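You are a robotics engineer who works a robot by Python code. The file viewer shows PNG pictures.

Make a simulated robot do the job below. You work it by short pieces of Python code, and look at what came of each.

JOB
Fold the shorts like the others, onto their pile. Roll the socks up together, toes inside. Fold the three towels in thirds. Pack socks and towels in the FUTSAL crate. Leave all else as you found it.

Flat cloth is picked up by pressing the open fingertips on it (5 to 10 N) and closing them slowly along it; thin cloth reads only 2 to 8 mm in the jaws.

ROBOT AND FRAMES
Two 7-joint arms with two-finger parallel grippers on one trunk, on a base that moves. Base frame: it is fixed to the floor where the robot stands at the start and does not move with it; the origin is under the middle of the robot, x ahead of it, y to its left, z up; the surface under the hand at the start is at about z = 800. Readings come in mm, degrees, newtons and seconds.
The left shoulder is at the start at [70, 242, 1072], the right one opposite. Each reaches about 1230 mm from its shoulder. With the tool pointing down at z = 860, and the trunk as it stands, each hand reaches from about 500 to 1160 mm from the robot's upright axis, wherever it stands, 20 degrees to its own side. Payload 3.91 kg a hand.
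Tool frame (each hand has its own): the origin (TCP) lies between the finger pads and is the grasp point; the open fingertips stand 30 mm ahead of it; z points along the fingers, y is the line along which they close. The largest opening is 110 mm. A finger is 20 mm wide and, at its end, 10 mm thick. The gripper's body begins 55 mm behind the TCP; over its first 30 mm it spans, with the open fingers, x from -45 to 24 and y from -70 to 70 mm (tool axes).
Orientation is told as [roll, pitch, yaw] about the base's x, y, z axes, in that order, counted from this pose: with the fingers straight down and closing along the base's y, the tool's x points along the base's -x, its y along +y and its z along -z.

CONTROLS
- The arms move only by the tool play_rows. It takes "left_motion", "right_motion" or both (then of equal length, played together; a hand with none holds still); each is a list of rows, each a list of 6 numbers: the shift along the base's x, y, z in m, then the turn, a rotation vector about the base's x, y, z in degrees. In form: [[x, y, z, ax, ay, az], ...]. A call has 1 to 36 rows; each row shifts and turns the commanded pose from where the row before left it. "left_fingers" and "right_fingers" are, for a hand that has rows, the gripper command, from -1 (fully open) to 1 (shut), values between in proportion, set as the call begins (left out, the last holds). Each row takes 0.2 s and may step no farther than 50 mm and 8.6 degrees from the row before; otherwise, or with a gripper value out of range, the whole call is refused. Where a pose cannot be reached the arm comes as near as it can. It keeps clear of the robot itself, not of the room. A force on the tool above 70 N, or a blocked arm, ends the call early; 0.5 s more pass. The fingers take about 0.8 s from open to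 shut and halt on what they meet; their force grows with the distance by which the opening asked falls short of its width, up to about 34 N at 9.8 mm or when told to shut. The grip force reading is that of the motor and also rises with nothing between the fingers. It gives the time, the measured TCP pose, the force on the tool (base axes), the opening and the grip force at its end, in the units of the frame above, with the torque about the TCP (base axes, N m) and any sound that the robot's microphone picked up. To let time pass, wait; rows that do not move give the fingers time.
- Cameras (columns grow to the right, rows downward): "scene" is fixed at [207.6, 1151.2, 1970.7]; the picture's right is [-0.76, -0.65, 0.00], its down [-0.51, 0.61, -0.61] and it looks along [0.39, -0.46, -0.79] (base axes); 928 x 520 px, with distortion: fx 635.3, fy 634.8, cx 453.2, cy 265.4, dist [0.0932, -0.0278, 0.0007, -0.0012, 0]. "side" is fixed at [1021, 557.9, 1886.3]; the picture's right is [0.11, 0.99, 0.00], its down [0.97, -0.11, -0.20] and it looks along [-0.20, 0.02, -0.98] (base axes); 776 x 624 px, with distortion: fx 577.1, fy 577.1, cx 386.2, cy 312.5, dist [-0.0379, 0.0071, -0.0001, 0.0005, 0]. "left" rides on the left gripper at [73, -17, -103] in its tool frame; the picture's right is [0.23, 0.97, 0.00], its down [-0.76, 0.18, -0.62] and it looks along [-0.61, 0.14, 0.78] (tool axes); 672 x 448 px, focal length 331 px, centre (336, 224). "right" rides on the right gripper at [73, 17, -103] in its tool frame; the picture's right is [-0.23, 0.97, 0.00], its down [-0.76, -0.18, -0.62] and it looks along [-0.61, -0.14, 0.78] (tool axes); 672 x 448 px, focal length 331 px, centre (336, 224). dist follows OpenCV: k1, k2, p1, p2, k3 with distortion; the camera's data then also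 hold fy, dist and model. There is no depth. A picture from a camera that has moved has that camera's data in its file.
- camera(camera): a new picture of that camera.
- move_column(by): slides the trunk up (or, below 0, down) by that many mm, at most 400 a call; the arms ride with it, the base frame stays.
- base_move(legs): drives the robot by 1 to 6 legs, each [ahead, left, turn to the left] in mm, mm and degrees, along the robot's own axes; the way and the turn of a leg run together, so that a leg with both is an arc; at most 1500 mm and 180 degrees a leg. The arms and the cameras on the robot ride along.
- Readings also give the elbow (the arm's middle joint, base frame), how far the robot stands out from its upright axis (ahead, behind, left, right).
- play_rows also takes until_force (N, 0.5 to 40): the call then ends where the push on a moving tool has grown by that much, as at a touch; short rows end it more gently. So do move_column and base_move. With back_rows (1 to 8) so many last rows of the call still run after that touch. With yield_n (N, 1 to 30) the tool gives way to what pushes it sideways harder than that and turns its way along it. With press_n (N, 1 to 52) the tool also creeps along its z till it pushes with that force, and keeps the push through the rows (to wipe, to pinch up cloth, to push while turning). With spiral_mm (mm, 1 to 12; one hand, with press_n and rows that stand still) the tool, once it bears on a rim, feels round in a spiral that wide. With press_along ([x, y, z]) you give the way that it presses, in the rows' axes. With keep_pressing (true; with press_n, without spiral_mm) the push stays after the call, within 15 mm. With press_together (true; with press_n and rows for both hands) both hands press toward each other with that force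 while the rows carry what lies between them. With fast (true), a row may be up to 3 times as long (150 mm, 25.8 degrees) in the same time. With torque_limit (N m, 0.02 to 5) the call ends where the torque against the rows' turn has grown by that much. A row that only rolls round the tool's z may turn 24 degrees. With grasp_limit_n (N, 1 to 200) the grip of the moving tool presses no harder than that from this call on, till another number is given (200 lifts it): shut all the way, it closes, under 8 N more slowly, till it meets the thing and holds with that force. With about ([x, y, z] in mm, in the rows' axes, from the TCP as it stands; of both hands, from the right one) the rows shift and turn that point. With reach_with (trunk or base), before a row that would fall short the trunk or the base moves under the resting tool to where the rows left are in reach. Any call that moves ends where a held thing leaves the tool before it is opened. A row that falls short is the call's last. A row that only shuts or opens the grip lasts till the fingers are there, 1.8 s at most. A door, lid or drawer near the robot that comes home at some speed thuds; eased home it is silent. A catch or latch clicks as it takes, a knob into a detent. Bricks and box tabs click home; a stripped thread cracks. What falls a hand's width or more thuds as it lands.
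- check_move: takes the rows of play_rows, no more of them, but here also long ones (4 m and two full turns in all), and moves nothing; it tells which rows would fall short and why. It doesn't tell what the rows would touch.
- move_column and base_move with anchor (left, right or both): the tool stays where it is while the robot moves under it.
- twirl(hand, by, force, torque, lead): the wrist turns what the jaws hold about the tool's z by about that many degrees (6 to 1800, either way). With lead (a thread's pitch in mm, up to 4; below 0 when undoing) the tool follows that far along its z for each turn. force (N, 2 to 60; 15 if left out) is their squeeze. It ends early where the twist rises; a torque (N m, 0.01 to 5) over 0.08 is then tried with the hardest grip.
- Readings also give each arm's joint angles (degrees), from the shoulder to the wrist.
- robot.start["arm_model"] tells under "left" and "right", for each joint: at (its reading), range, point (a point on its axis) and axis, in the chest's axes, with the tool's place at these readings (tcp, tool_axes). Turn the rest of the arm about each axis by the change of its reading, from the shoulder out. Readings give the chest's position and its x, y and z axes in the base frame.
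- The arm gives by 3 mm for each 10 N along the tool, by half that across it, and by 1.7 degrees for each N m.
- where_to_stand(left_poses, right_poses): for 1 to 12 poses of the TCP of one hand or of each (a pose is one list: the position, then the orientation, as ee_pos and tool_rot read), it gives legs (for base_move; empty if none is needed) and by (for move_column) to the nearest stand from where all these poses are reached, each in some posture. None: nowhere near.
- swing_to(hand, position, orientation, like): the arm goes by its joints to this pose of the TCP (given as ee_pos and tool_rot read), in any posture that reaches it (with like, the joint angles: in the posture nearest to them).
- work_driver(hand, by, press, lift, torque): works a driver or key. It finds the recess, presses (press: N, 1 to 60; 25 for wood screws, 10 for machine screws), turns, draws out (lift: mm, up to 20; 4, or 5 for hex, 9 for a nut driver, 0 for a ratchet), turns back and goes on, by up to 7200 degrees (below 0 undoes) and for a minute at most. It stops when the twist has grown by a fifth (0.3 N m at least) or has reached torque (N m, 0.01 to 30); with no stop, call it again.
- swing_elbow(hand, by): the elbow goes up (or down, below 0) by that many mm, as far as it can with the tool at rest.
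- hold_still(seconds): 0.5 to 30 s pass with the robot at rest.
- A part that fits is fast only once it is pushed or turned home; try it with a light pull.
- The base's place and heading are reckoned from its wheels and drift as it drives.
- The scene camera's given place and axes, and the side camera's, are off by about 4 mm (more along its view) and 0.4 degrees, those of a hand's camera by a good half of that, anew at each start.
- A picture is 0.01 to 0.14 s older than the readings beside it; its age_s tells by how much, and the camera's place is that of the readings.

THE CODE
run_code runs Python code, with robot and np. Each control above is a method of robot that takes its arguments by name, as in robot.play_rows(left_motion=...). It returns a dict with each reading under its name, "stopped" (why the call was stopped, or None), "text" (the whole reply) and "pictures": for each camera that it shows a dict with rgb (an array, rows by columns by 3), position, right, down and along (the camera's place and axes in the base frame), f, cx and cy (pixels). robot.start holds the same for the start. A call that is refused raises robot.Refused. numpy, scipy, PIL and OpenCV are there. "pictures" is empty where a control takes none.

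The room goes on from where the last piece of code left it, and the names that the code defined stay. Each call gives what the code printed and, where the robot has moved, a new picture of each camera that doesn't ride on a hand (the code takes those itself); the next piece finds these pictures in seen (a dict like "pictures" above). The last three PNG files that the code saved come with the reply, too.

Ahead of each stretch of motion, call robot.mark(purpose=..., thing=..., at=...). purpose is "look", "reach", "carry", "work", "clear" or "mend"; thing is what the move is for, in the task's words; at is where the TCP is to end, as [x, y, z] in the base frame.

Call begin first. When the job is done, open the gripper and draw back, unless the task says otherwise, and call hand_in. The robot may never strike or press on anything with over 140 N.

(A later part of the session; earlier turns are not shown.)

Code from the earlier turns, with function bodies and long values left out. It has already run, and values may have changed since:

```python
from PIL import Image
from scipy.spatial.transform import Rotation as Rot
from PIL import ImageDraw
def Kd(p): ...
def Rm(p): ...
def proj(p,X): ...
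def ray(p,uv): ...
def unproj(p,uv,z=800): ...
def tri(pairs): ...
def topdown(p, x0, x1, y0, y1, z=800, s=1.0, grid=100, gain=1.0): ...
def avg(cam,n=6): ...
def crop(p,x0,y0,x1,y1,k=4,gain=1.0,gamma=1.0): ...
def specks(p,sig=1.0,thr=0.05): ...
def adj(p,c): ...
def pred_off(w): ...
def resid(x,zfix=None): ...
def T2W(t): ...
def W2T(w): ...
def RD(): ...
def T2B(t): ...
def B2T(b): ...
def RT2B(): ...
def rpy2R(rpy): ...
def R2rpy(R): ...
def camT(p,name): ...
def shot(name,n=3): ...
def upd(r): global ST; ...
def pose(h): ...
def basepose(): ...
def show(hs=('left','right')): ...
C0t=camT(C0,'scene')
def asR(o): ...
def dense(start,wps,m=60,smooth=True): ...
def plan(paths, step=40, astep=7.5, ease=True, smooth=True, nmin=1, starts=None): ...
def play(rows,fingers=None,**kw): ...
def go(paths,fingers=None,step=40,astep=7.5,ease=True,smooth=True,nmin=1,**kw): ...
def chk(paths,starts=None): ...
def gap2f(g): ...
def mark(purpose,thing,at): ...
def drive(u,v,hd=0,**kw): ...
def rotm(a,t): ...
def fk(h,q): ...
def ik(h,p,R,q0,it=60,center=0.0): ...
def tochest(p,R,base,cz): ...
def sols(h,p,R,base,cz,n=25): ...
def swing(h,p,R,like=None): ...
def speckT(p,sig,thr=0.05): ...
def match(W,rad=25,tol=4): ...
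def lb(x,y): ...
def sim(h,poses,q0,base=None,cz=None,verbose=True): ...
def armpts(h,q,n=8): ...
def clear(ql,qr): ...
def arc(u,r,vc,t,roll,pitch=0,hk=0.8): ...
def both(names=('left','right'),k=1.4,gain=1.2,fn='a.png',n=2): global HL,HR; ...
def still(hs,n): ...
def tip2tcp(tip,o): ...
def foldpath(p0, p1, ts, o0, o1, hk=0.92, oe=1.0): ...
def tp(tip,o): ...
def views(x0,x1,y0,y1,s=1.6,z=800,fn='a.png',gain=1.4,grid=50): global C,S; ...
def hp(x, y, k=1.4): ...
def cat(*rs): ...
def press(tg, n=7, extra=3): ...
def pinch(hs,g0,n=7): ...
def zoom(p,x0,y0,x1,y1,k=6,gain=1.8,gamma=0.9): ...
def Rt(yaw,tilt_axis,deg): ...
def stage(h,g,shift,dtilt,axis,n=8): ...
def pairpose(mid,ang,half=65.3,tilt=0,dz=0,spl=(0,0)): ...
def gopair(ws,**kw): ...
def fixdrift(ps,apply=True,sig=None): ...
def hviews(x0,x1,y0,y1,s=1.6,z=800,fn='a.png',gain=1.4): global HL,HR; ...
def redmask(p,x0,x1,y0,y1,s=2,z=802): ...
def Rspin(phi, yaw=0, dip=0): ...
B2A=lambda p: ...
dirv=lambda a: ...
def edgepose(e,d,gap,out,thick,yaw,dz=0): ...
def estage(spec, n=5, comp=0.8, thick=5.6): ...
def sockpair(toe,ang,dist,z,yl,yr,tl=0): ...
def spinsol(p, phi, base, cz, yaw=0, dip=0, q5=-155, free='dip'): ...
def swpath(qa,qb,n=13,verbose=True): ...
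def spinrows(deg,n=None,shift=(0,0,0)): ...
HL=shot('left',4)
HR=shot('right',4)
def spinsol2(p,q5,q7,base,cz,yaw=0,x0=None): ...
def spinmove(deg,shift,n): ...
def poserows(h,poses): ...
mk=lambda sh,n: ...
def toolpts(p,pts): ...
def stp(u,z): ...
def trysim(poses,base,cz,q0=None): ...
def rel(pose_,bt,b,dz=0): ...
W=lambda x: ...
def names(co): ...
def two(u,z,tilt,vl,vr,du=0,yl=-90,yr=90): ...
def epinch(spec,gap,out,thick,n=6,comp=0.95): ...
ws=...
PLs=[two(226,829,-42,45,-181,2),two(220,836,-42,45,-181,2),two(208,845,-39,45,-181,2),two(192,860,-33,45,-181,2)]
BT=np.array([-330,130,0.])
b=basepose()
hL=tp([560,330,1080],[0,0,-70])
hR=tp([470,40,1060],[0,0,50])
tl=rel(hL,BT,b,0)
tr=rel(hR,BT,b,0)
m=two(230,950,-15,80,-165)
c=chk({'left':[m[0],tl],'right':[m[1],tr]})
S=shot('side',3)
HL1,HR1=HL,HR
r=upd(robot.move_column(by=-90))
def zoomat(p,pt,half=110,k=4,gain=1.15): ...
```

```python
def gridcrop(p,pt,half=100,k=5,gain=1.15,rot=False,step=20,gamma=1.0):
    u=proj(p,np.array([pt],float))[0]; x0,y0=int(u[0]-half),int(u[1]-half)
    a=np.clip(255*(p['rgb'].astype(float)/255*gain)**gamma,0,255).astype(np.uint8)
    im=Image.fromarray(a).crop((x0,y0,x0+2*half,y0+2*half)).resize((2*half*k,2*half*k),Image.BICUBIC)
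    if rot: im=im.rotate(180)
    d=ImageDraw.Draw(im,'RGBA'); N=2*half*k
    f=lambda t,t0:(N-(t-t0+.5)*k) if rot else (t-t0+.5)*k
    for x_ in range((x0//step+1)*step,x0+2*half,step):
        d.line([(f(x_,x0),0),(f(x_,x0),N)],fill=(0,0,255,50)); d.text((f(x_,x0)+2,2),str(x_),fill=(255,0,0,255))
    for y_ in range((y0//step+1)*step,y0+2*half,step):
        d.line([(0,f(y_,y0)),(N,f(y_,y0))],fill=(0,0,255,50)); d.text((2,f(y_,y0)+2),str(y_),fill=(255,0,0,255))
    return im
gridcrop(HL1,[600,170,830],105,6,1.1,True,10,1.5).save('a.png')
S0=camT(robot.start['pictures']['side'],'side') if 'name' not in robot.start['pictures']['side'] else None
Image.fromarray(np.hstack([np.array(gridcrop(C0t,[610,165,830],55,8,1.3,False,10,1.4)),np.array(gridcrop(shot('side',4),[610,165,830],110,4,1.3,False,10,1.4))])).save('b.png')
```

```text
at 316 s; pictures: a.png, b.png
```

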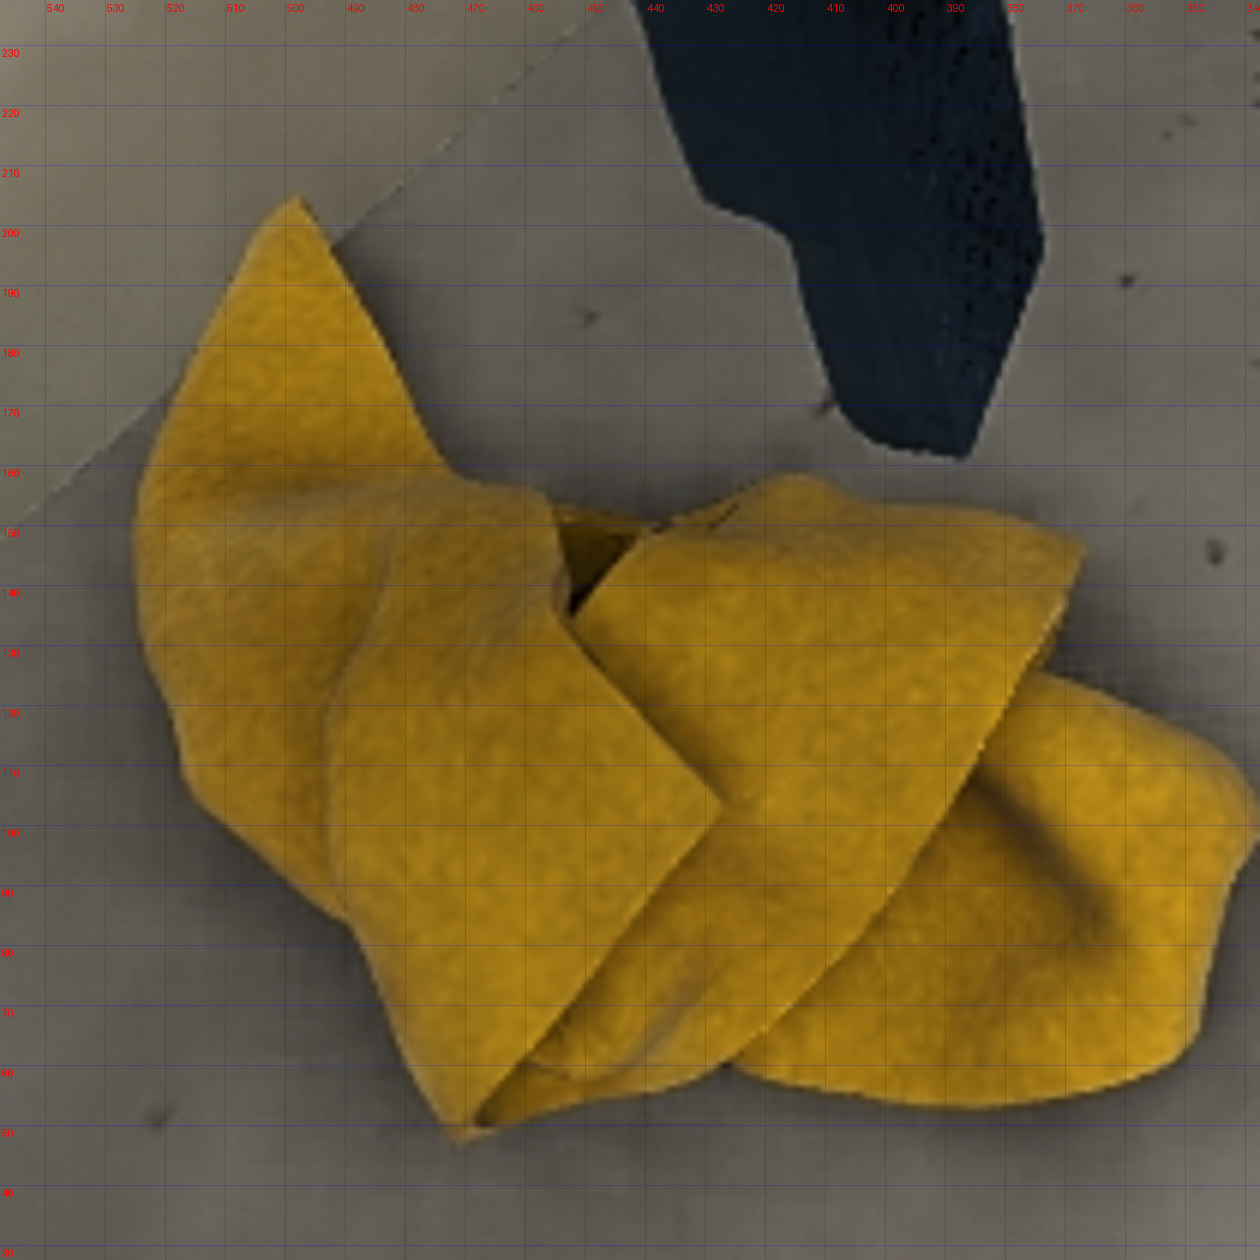

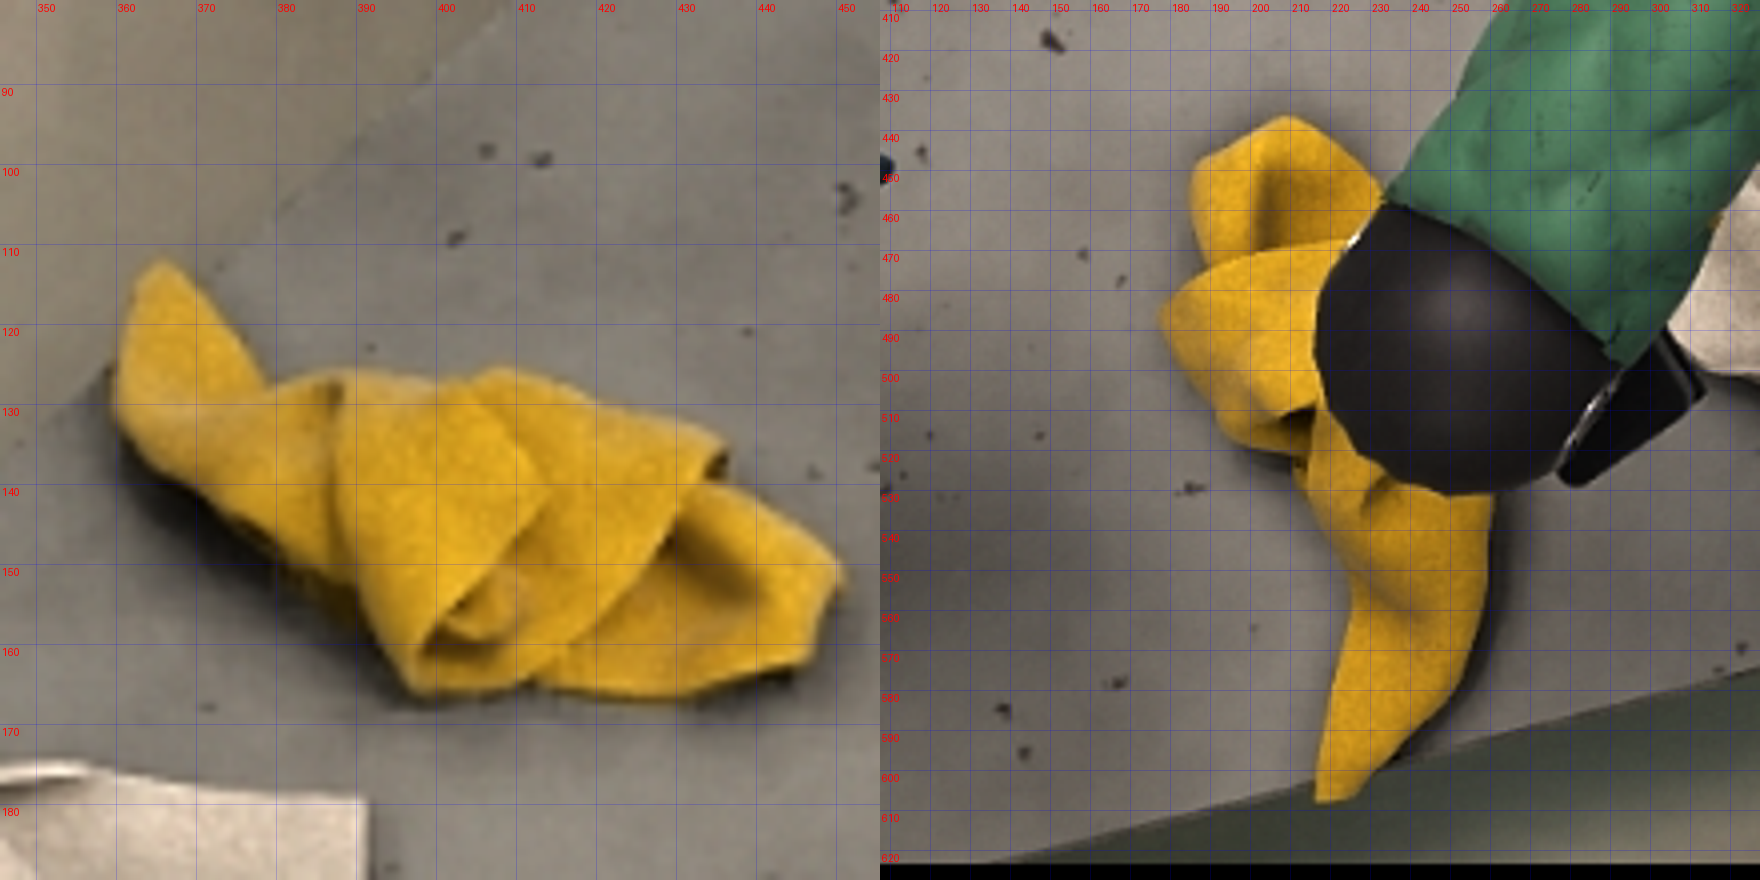

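```python
S=shot('side',3)
sp_=lambda u,v,z=810:tuple(proj(S,np.array([[u,v,z]],float))[0])
for nm,prs in {'Y1':[(HL1,(426.5,103.5)),(C0t,(414.3,141)),(S,sp_(552,172))],
 'Y2':[(HL1,(498,205)),(C0t,(366,112)),(S,(216.3,608))],
 'foldL':[(HL1,(471,47)),(C0t,(398,166.3)),(S,sp_(562,248))],
 'ridge':[(HL1,(455,134)),(C0t,(404,128))],
 'band':[(HL1,(366.5,147)),(C0t,(436,135)),(S,sp_(540,97))],
 'nearA':[(HL1,(348,65)),(C0t,(446.5,162)),(S,sp_(466,168))]}.items():
    X,res=tri(prs); print(nm,X.round(1),np.round(res,1))
# points along the long edge of the top flap, as curves in two views
def curve_tri(p1,pts1,p2,pts2):
    pts2=np.array(pts2,float); t=np.linspace(0,len(pts2)-1,200); d2=np.c_[np.interp(t,range(len(pts2)),pts2[:,0]),np.interp(t,range(len(pts2)),pts2[:,1])]
    for a in pts1:
        best=min((tri([(p1,a),(p2,tuple(b_))]) for b_ in d2),key=lambda x:sum(x[1])); print('  ',a,best[0].round(1),np.round(best[1],1))
print('short edge'); curve_tri(HL1,[(435,113),(445,123),(454,133)],S,[sp_(552,172),sp_(590,162),sp_(630,152),sp_(650,152)])
print('Y2 edge'); curve_tri(HL1,[(492,195),(484,180),(474,161)],S,[sp_(758,127),sp_(720,142),sp_(680,160)])
print('band edge'); curve_tri(HL1,[(378,124),(390,103),(405,82),(420,66)],S,[sp_(535,98),sp_(523,130),sp_(523,170),sp_(535,215),sp_(560,245)])
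```

```text
Y1 [549.8 187.5 856.5] [2.8 0.9 2.1]
Y2 [756.  127.8 814.3] [1.9 1.3 0.8]
foldL [561.1 252.1 816.8] [3.1 2.6 2.6]
ridge [583.  185.2 882.9] [0.3 0.3]
band [539.1 100.6 817.8] [3.1 2.3 1.1]
nearA [464.4 168.2 812.6] [2.  0.8 1.8]
short edge
   (435, 113) [555.8 188.7 870.7] [0. 0.]
   (445, 123) [568.5 187.5 878.1] [0. 0.]
   (454, 133) [581.6 185.4 882.9] [0. 0.]
Y2 edge
   (492, 195) [737.3 134.9 808.8] [0. 0.]
   (484, 180) [710.  145.6 806.1] [0. 0.]
   (474, 161) [681.6 156.7 797.3] [0.6 0.6]
band edge
   (378, 124) [523.4 138.8 837.9] [0.1 0.1]
   (390, 103) [523.1 163.4 828.6] [0.1 0.1]
   (405, 82) [527.7 188.6 813. ] [0.1 0.1]
   (420, 66) [534.2 210.1 802.3] [0. 0.]
at 316 s; pictures: none, as the robot has not moved
```

```python
def ori(yaw,lean=0,az=0):
    # hand's top leans by 'lean' toward azimuth az
    a=np.radians(az); return Rot.from_rotvec(np.radians(lean)*np.array([-np.sin(a),np.cos(a),0])).as_matrix()@rpy2R([0,0,yaw])
RY2=ori(148,16,148)
hv=tp([733,142,848],RY2)
path=[tp([600,60,940],ori(100,8,160)),tp([700,120,885],ori(138,15,150)),hv]
c=chk({'right':path})
if c['text'].startswith('every'):
    mark('reach','yellow towel',tp([739,141,803],RY2)[0])
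    r=go({'right':path},{'right':gap2f(52)},step=45,astep=8.3); show(['left','right'])
both(fn='a.png',k=1.4); HR3=HR
gridcrop(HR,[735,145,810],110,5,1.2,True,10,1.2).save('b.png')
topdown(HR,660,790,80,230,s=6,z=810,gain=1.2,grid=10).save('c.png')
```

```text
every row is in reach
t 318.8 stopped None base [-3.255e+02  1.281e+02 -2.000e-01] chest z 1213.9
left [ 562.5  331.2 1020. ] [  0.    0.1 -69.7] F [ 0.7 -0.  -0.2] gap 38.1 grip 0.0 q [102, 37, -107, 87, 99, -80, -22] elb [ 189.  670. 1296.]
right [726.2 145.6 875.7] [  0.2  16.  148.3] F [-0.4 -0.1 -0.1] gap 52.2 grip 0.1 q [82, 6, -92, 49, 70, -78, -103] elb [ 280. -137. 1139.]
at 319 s; pictures: scene, side, a.png, b.png, c.png
```

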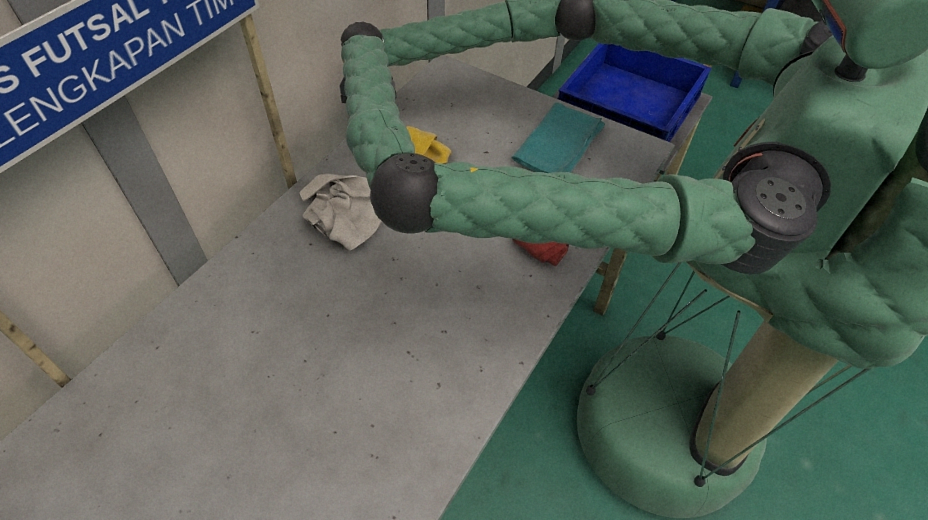

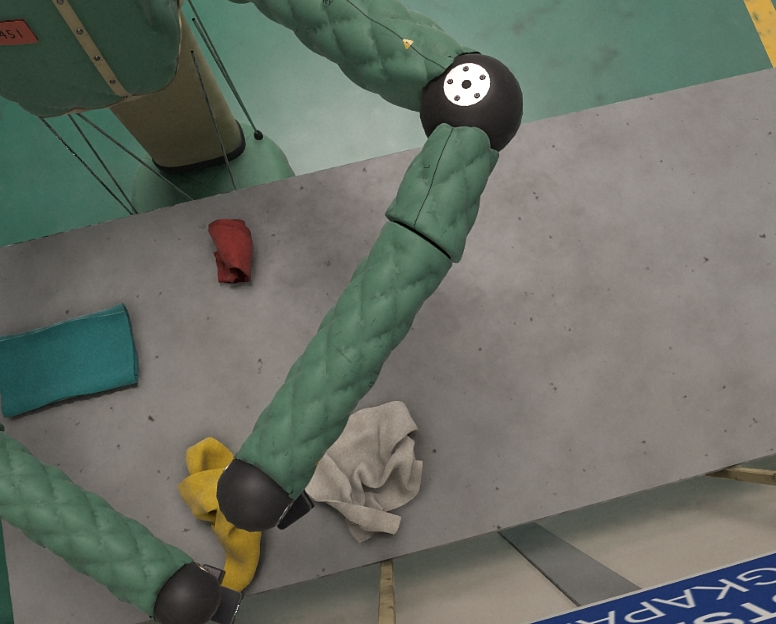

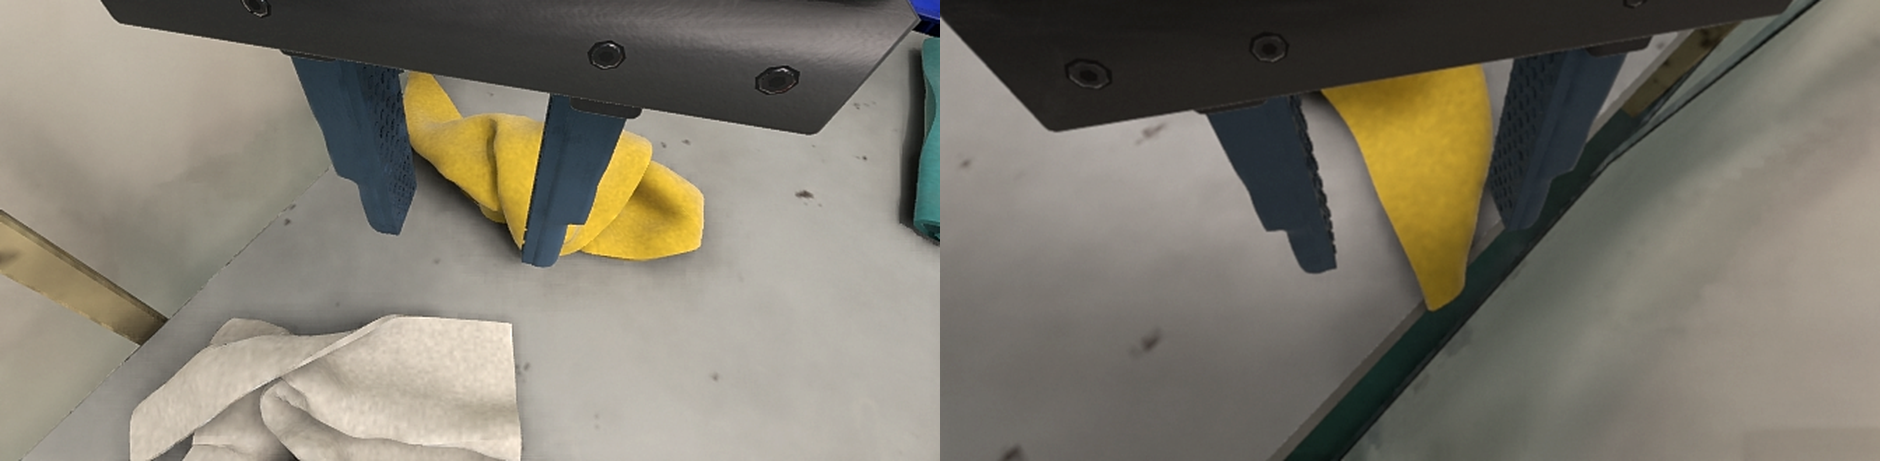

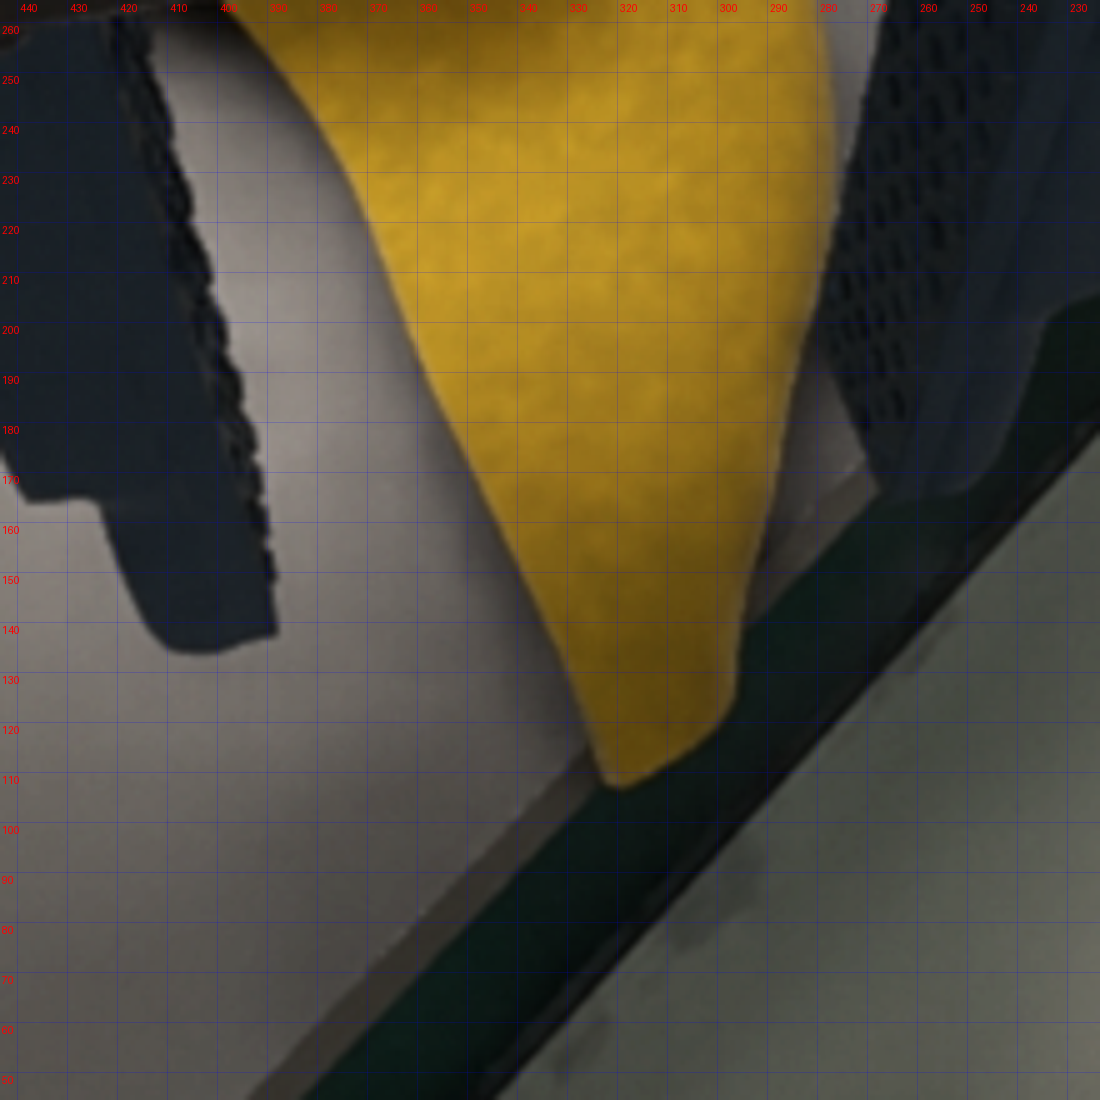

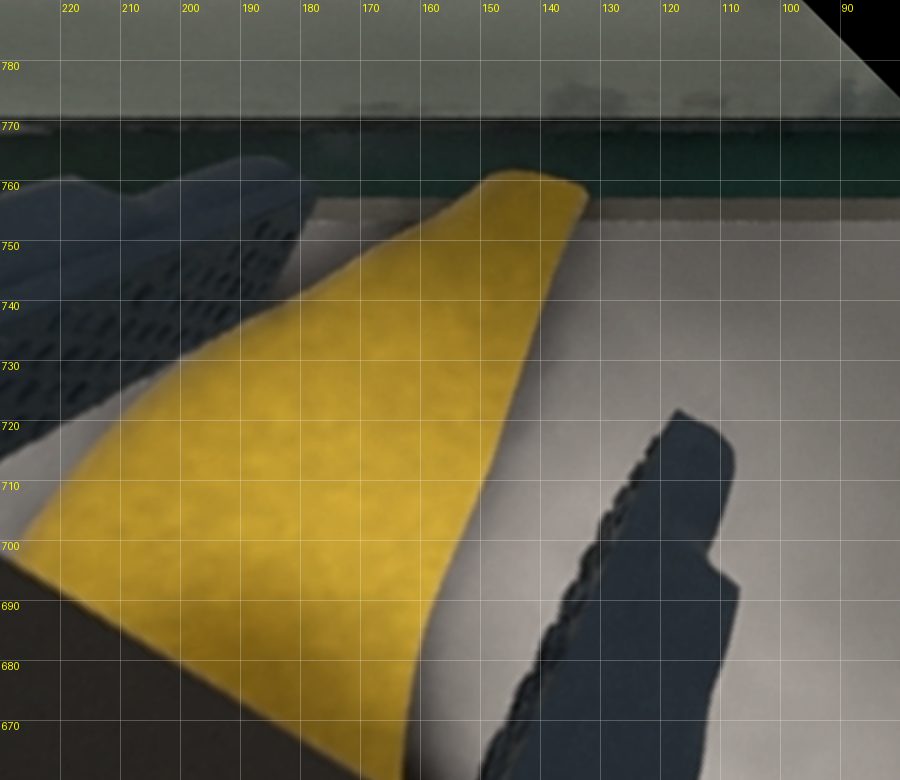

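```python
RY2=ori(143,16,143); g=tp([746,151,804],RY2)
mark('reach','yellow towel',g[0])
r=go({'right':[tp([744,151,825],RY2),g]},step=16); 
r=play(still(['right'],2),{'right':1}); show(['right'])
H=shot('right',2); Image.fromarray(np.array(crop(H,150,40,520,300,3,1.3))[::-1,::-1]).save('c.png')
up=[tp([735,148,860],ori(140,14,143)),tp([670,125,1010],ori(122,12,160)),tp([570,60,1175],ori(95,15,200))]
chk({'right':up})
```

```text
t 322.9 stopped None base [-3.256e+02  1.281e+02 -2.000e-01] chest z 1213.9
right [739.1 156.8 833.4] [  0.2  16.  142.9] F [ 0.1 -0.4 -0.2] gap 4.4 grip 34.0 q [80, 1, -92, 39, 68, -76, -101] elb [ 276.  -89. 1114.]
every row is in reach
at 323 s; pictures: scene, side, c.png
```

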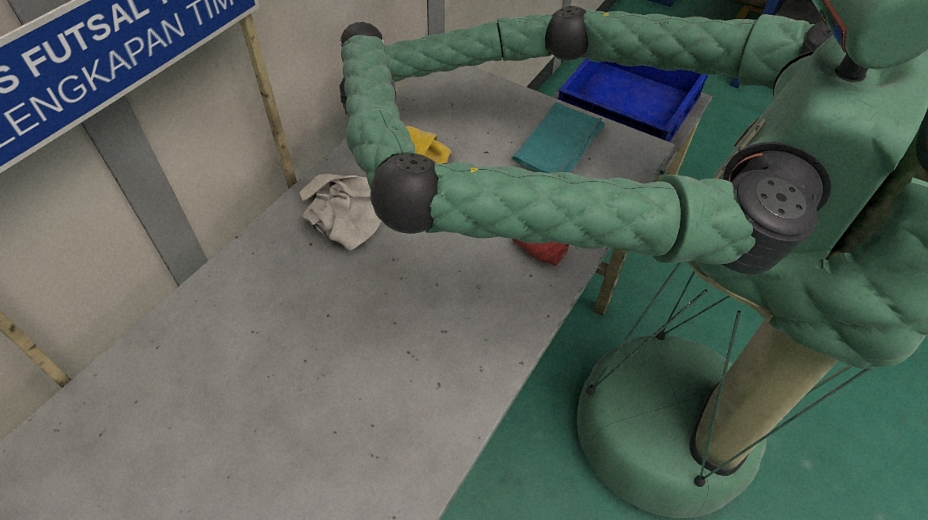

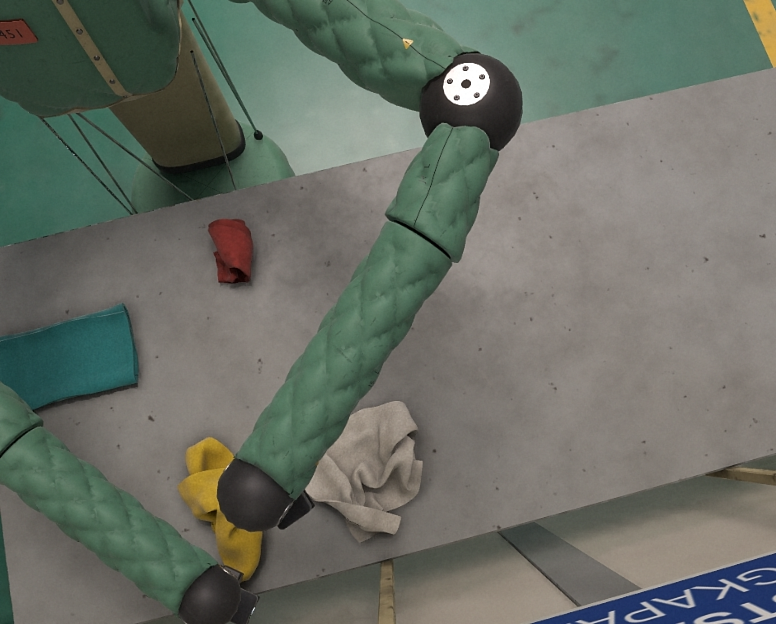

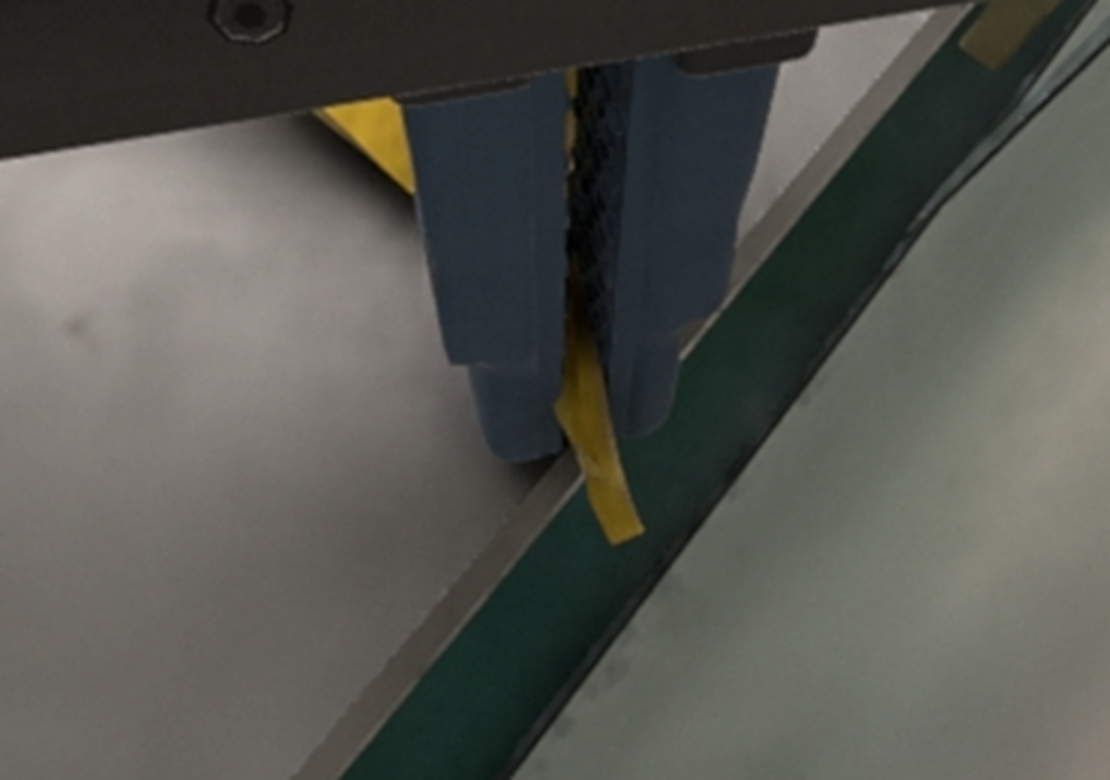

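```python
mark('carry','yellow towel',[570,60,1375])
r=upd(robot.move_column(by=170)); show(['left','right'])
up=[tp([700,130,1080],ori(130,14,155)),tp([625,90,1230],ori(110,12,180)),tp([570,60,1345],ori(92,15,215))]
lp=[tp([540,335,1130],ori(-68,28,112)),tp([505,325,1080],ori(-66,58,114)),tp([480,300,1040],ori(-64,85,116))]
c=chk({'right':up,'left':lp})
if c['text'].startswith('every'):
    r=go({'right':up,'left':lp},{'left':gap2f(50)},step=35,astep=7.5); show(['left','right'])
    HL=shot('left',2); HR=shot('right',2)
    Image.fromarray(np.hstack([np.clip(HL['rgb']*1.2,0,255).astype(np.uint8),np.clip(HR['rgb'][::-1,::-1]*1.2,0,255).astype(np.uint8)])).resize((1882,627)).save('a.png')
```

```text
t 326.0 stopped None base [-3.256e+02  1.281e+02 -2.000e-01] chest z 1383.0
left [ 563.8  332.6 1188.4] [  0.    0.  -69.7] F [ 0.2 -0.   0.1] gap 38.1 grip 0.0 q [102, 37, -107, 87, 99, -80, -22] elb [ 188.  671. 1466.]
right [ 740.   157.  1002.9] [  0.2  16.  142.9] F [-0.3 -0.3 -0.5] gap 4.4 grip 34.0 q [80, 2, -94, 40, 70, -76, -101] elb [ 276.  -91. 1288.]
every row is in reach
t 330.3 stopped None base [-3.256e+02  1.281e+02 -2.000e-01] chest z 1383.2
left [ 464.8  324.7 1045.3] [ -2.7 -85.  -61.3] F [ 0.6 -0.4  0.2] gap 50.0 grip 0.2 q [38, 54, -55, 102, 148, -24, -90] elb [ -28.  790. 1125.]
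right [ 562.    55.3 1375.6] [-12.6  -8.1  92.8] F [-0.4  0.3 -0.9] gap 4.4 grip 33.5 q [93, 31, -74, 89, 86, -93, -35] elb [ 225. -360. 1417.]
at 331 s; pictures: scene, side, a.png
```

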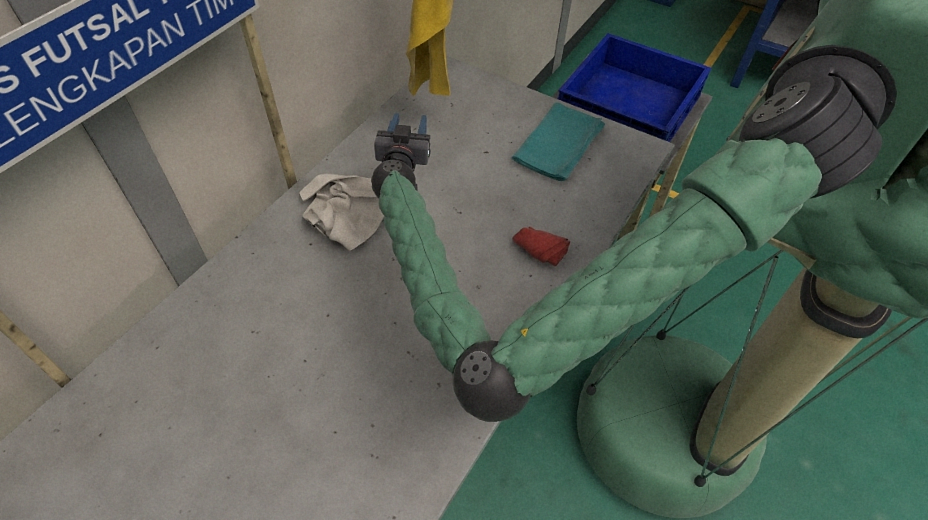

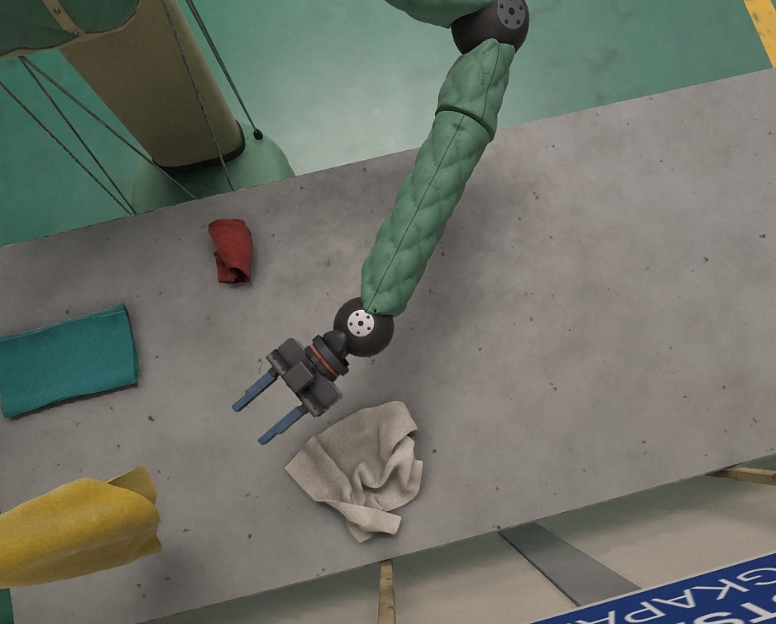

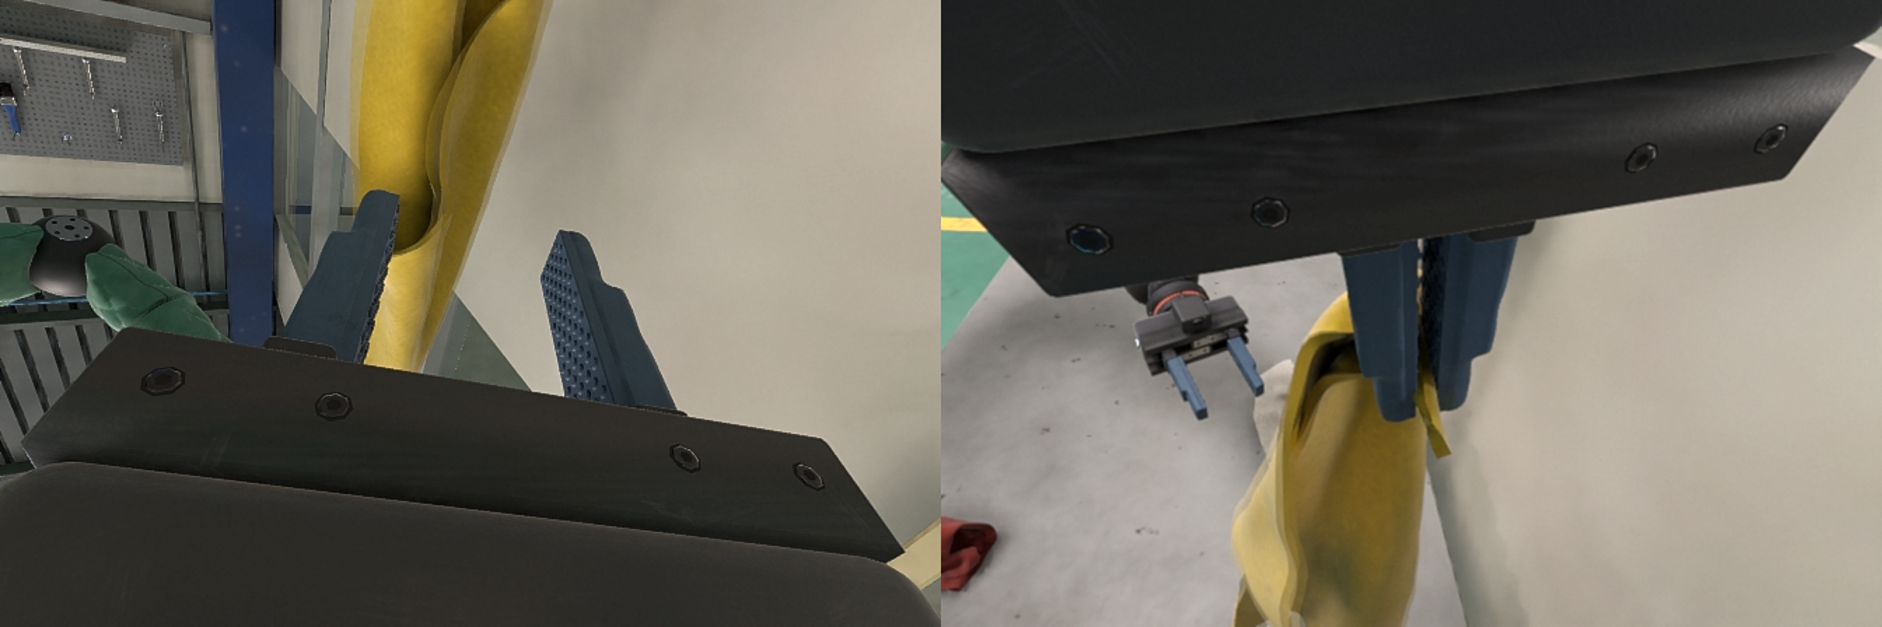

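```python
r=upd(robot.hold_still(seconds=2.0))
HL=shot('left',1); HR=shot('right',1); S=shot('side',1); C=shot('scene',1)
gridcrop(HL,[570,60,1120],170,3,1.25,True,20,1.1).save('a.png')
gridcrop(HR,[570,60,1150],150,3,1.4,True,20,1.1).save('b.png')
Image.fromarray(np.hstack([np.array(gridcrop(C,[570,60,1000],70,6,1.6,False,10,1.2)),np.array(gridcrop(S,[570,60,1000],105,4,1.6,False,20,1.2))])).save('c.png')
```

```text
at 336 s; pictures: scene, side, a.png, b.png, c.png
```

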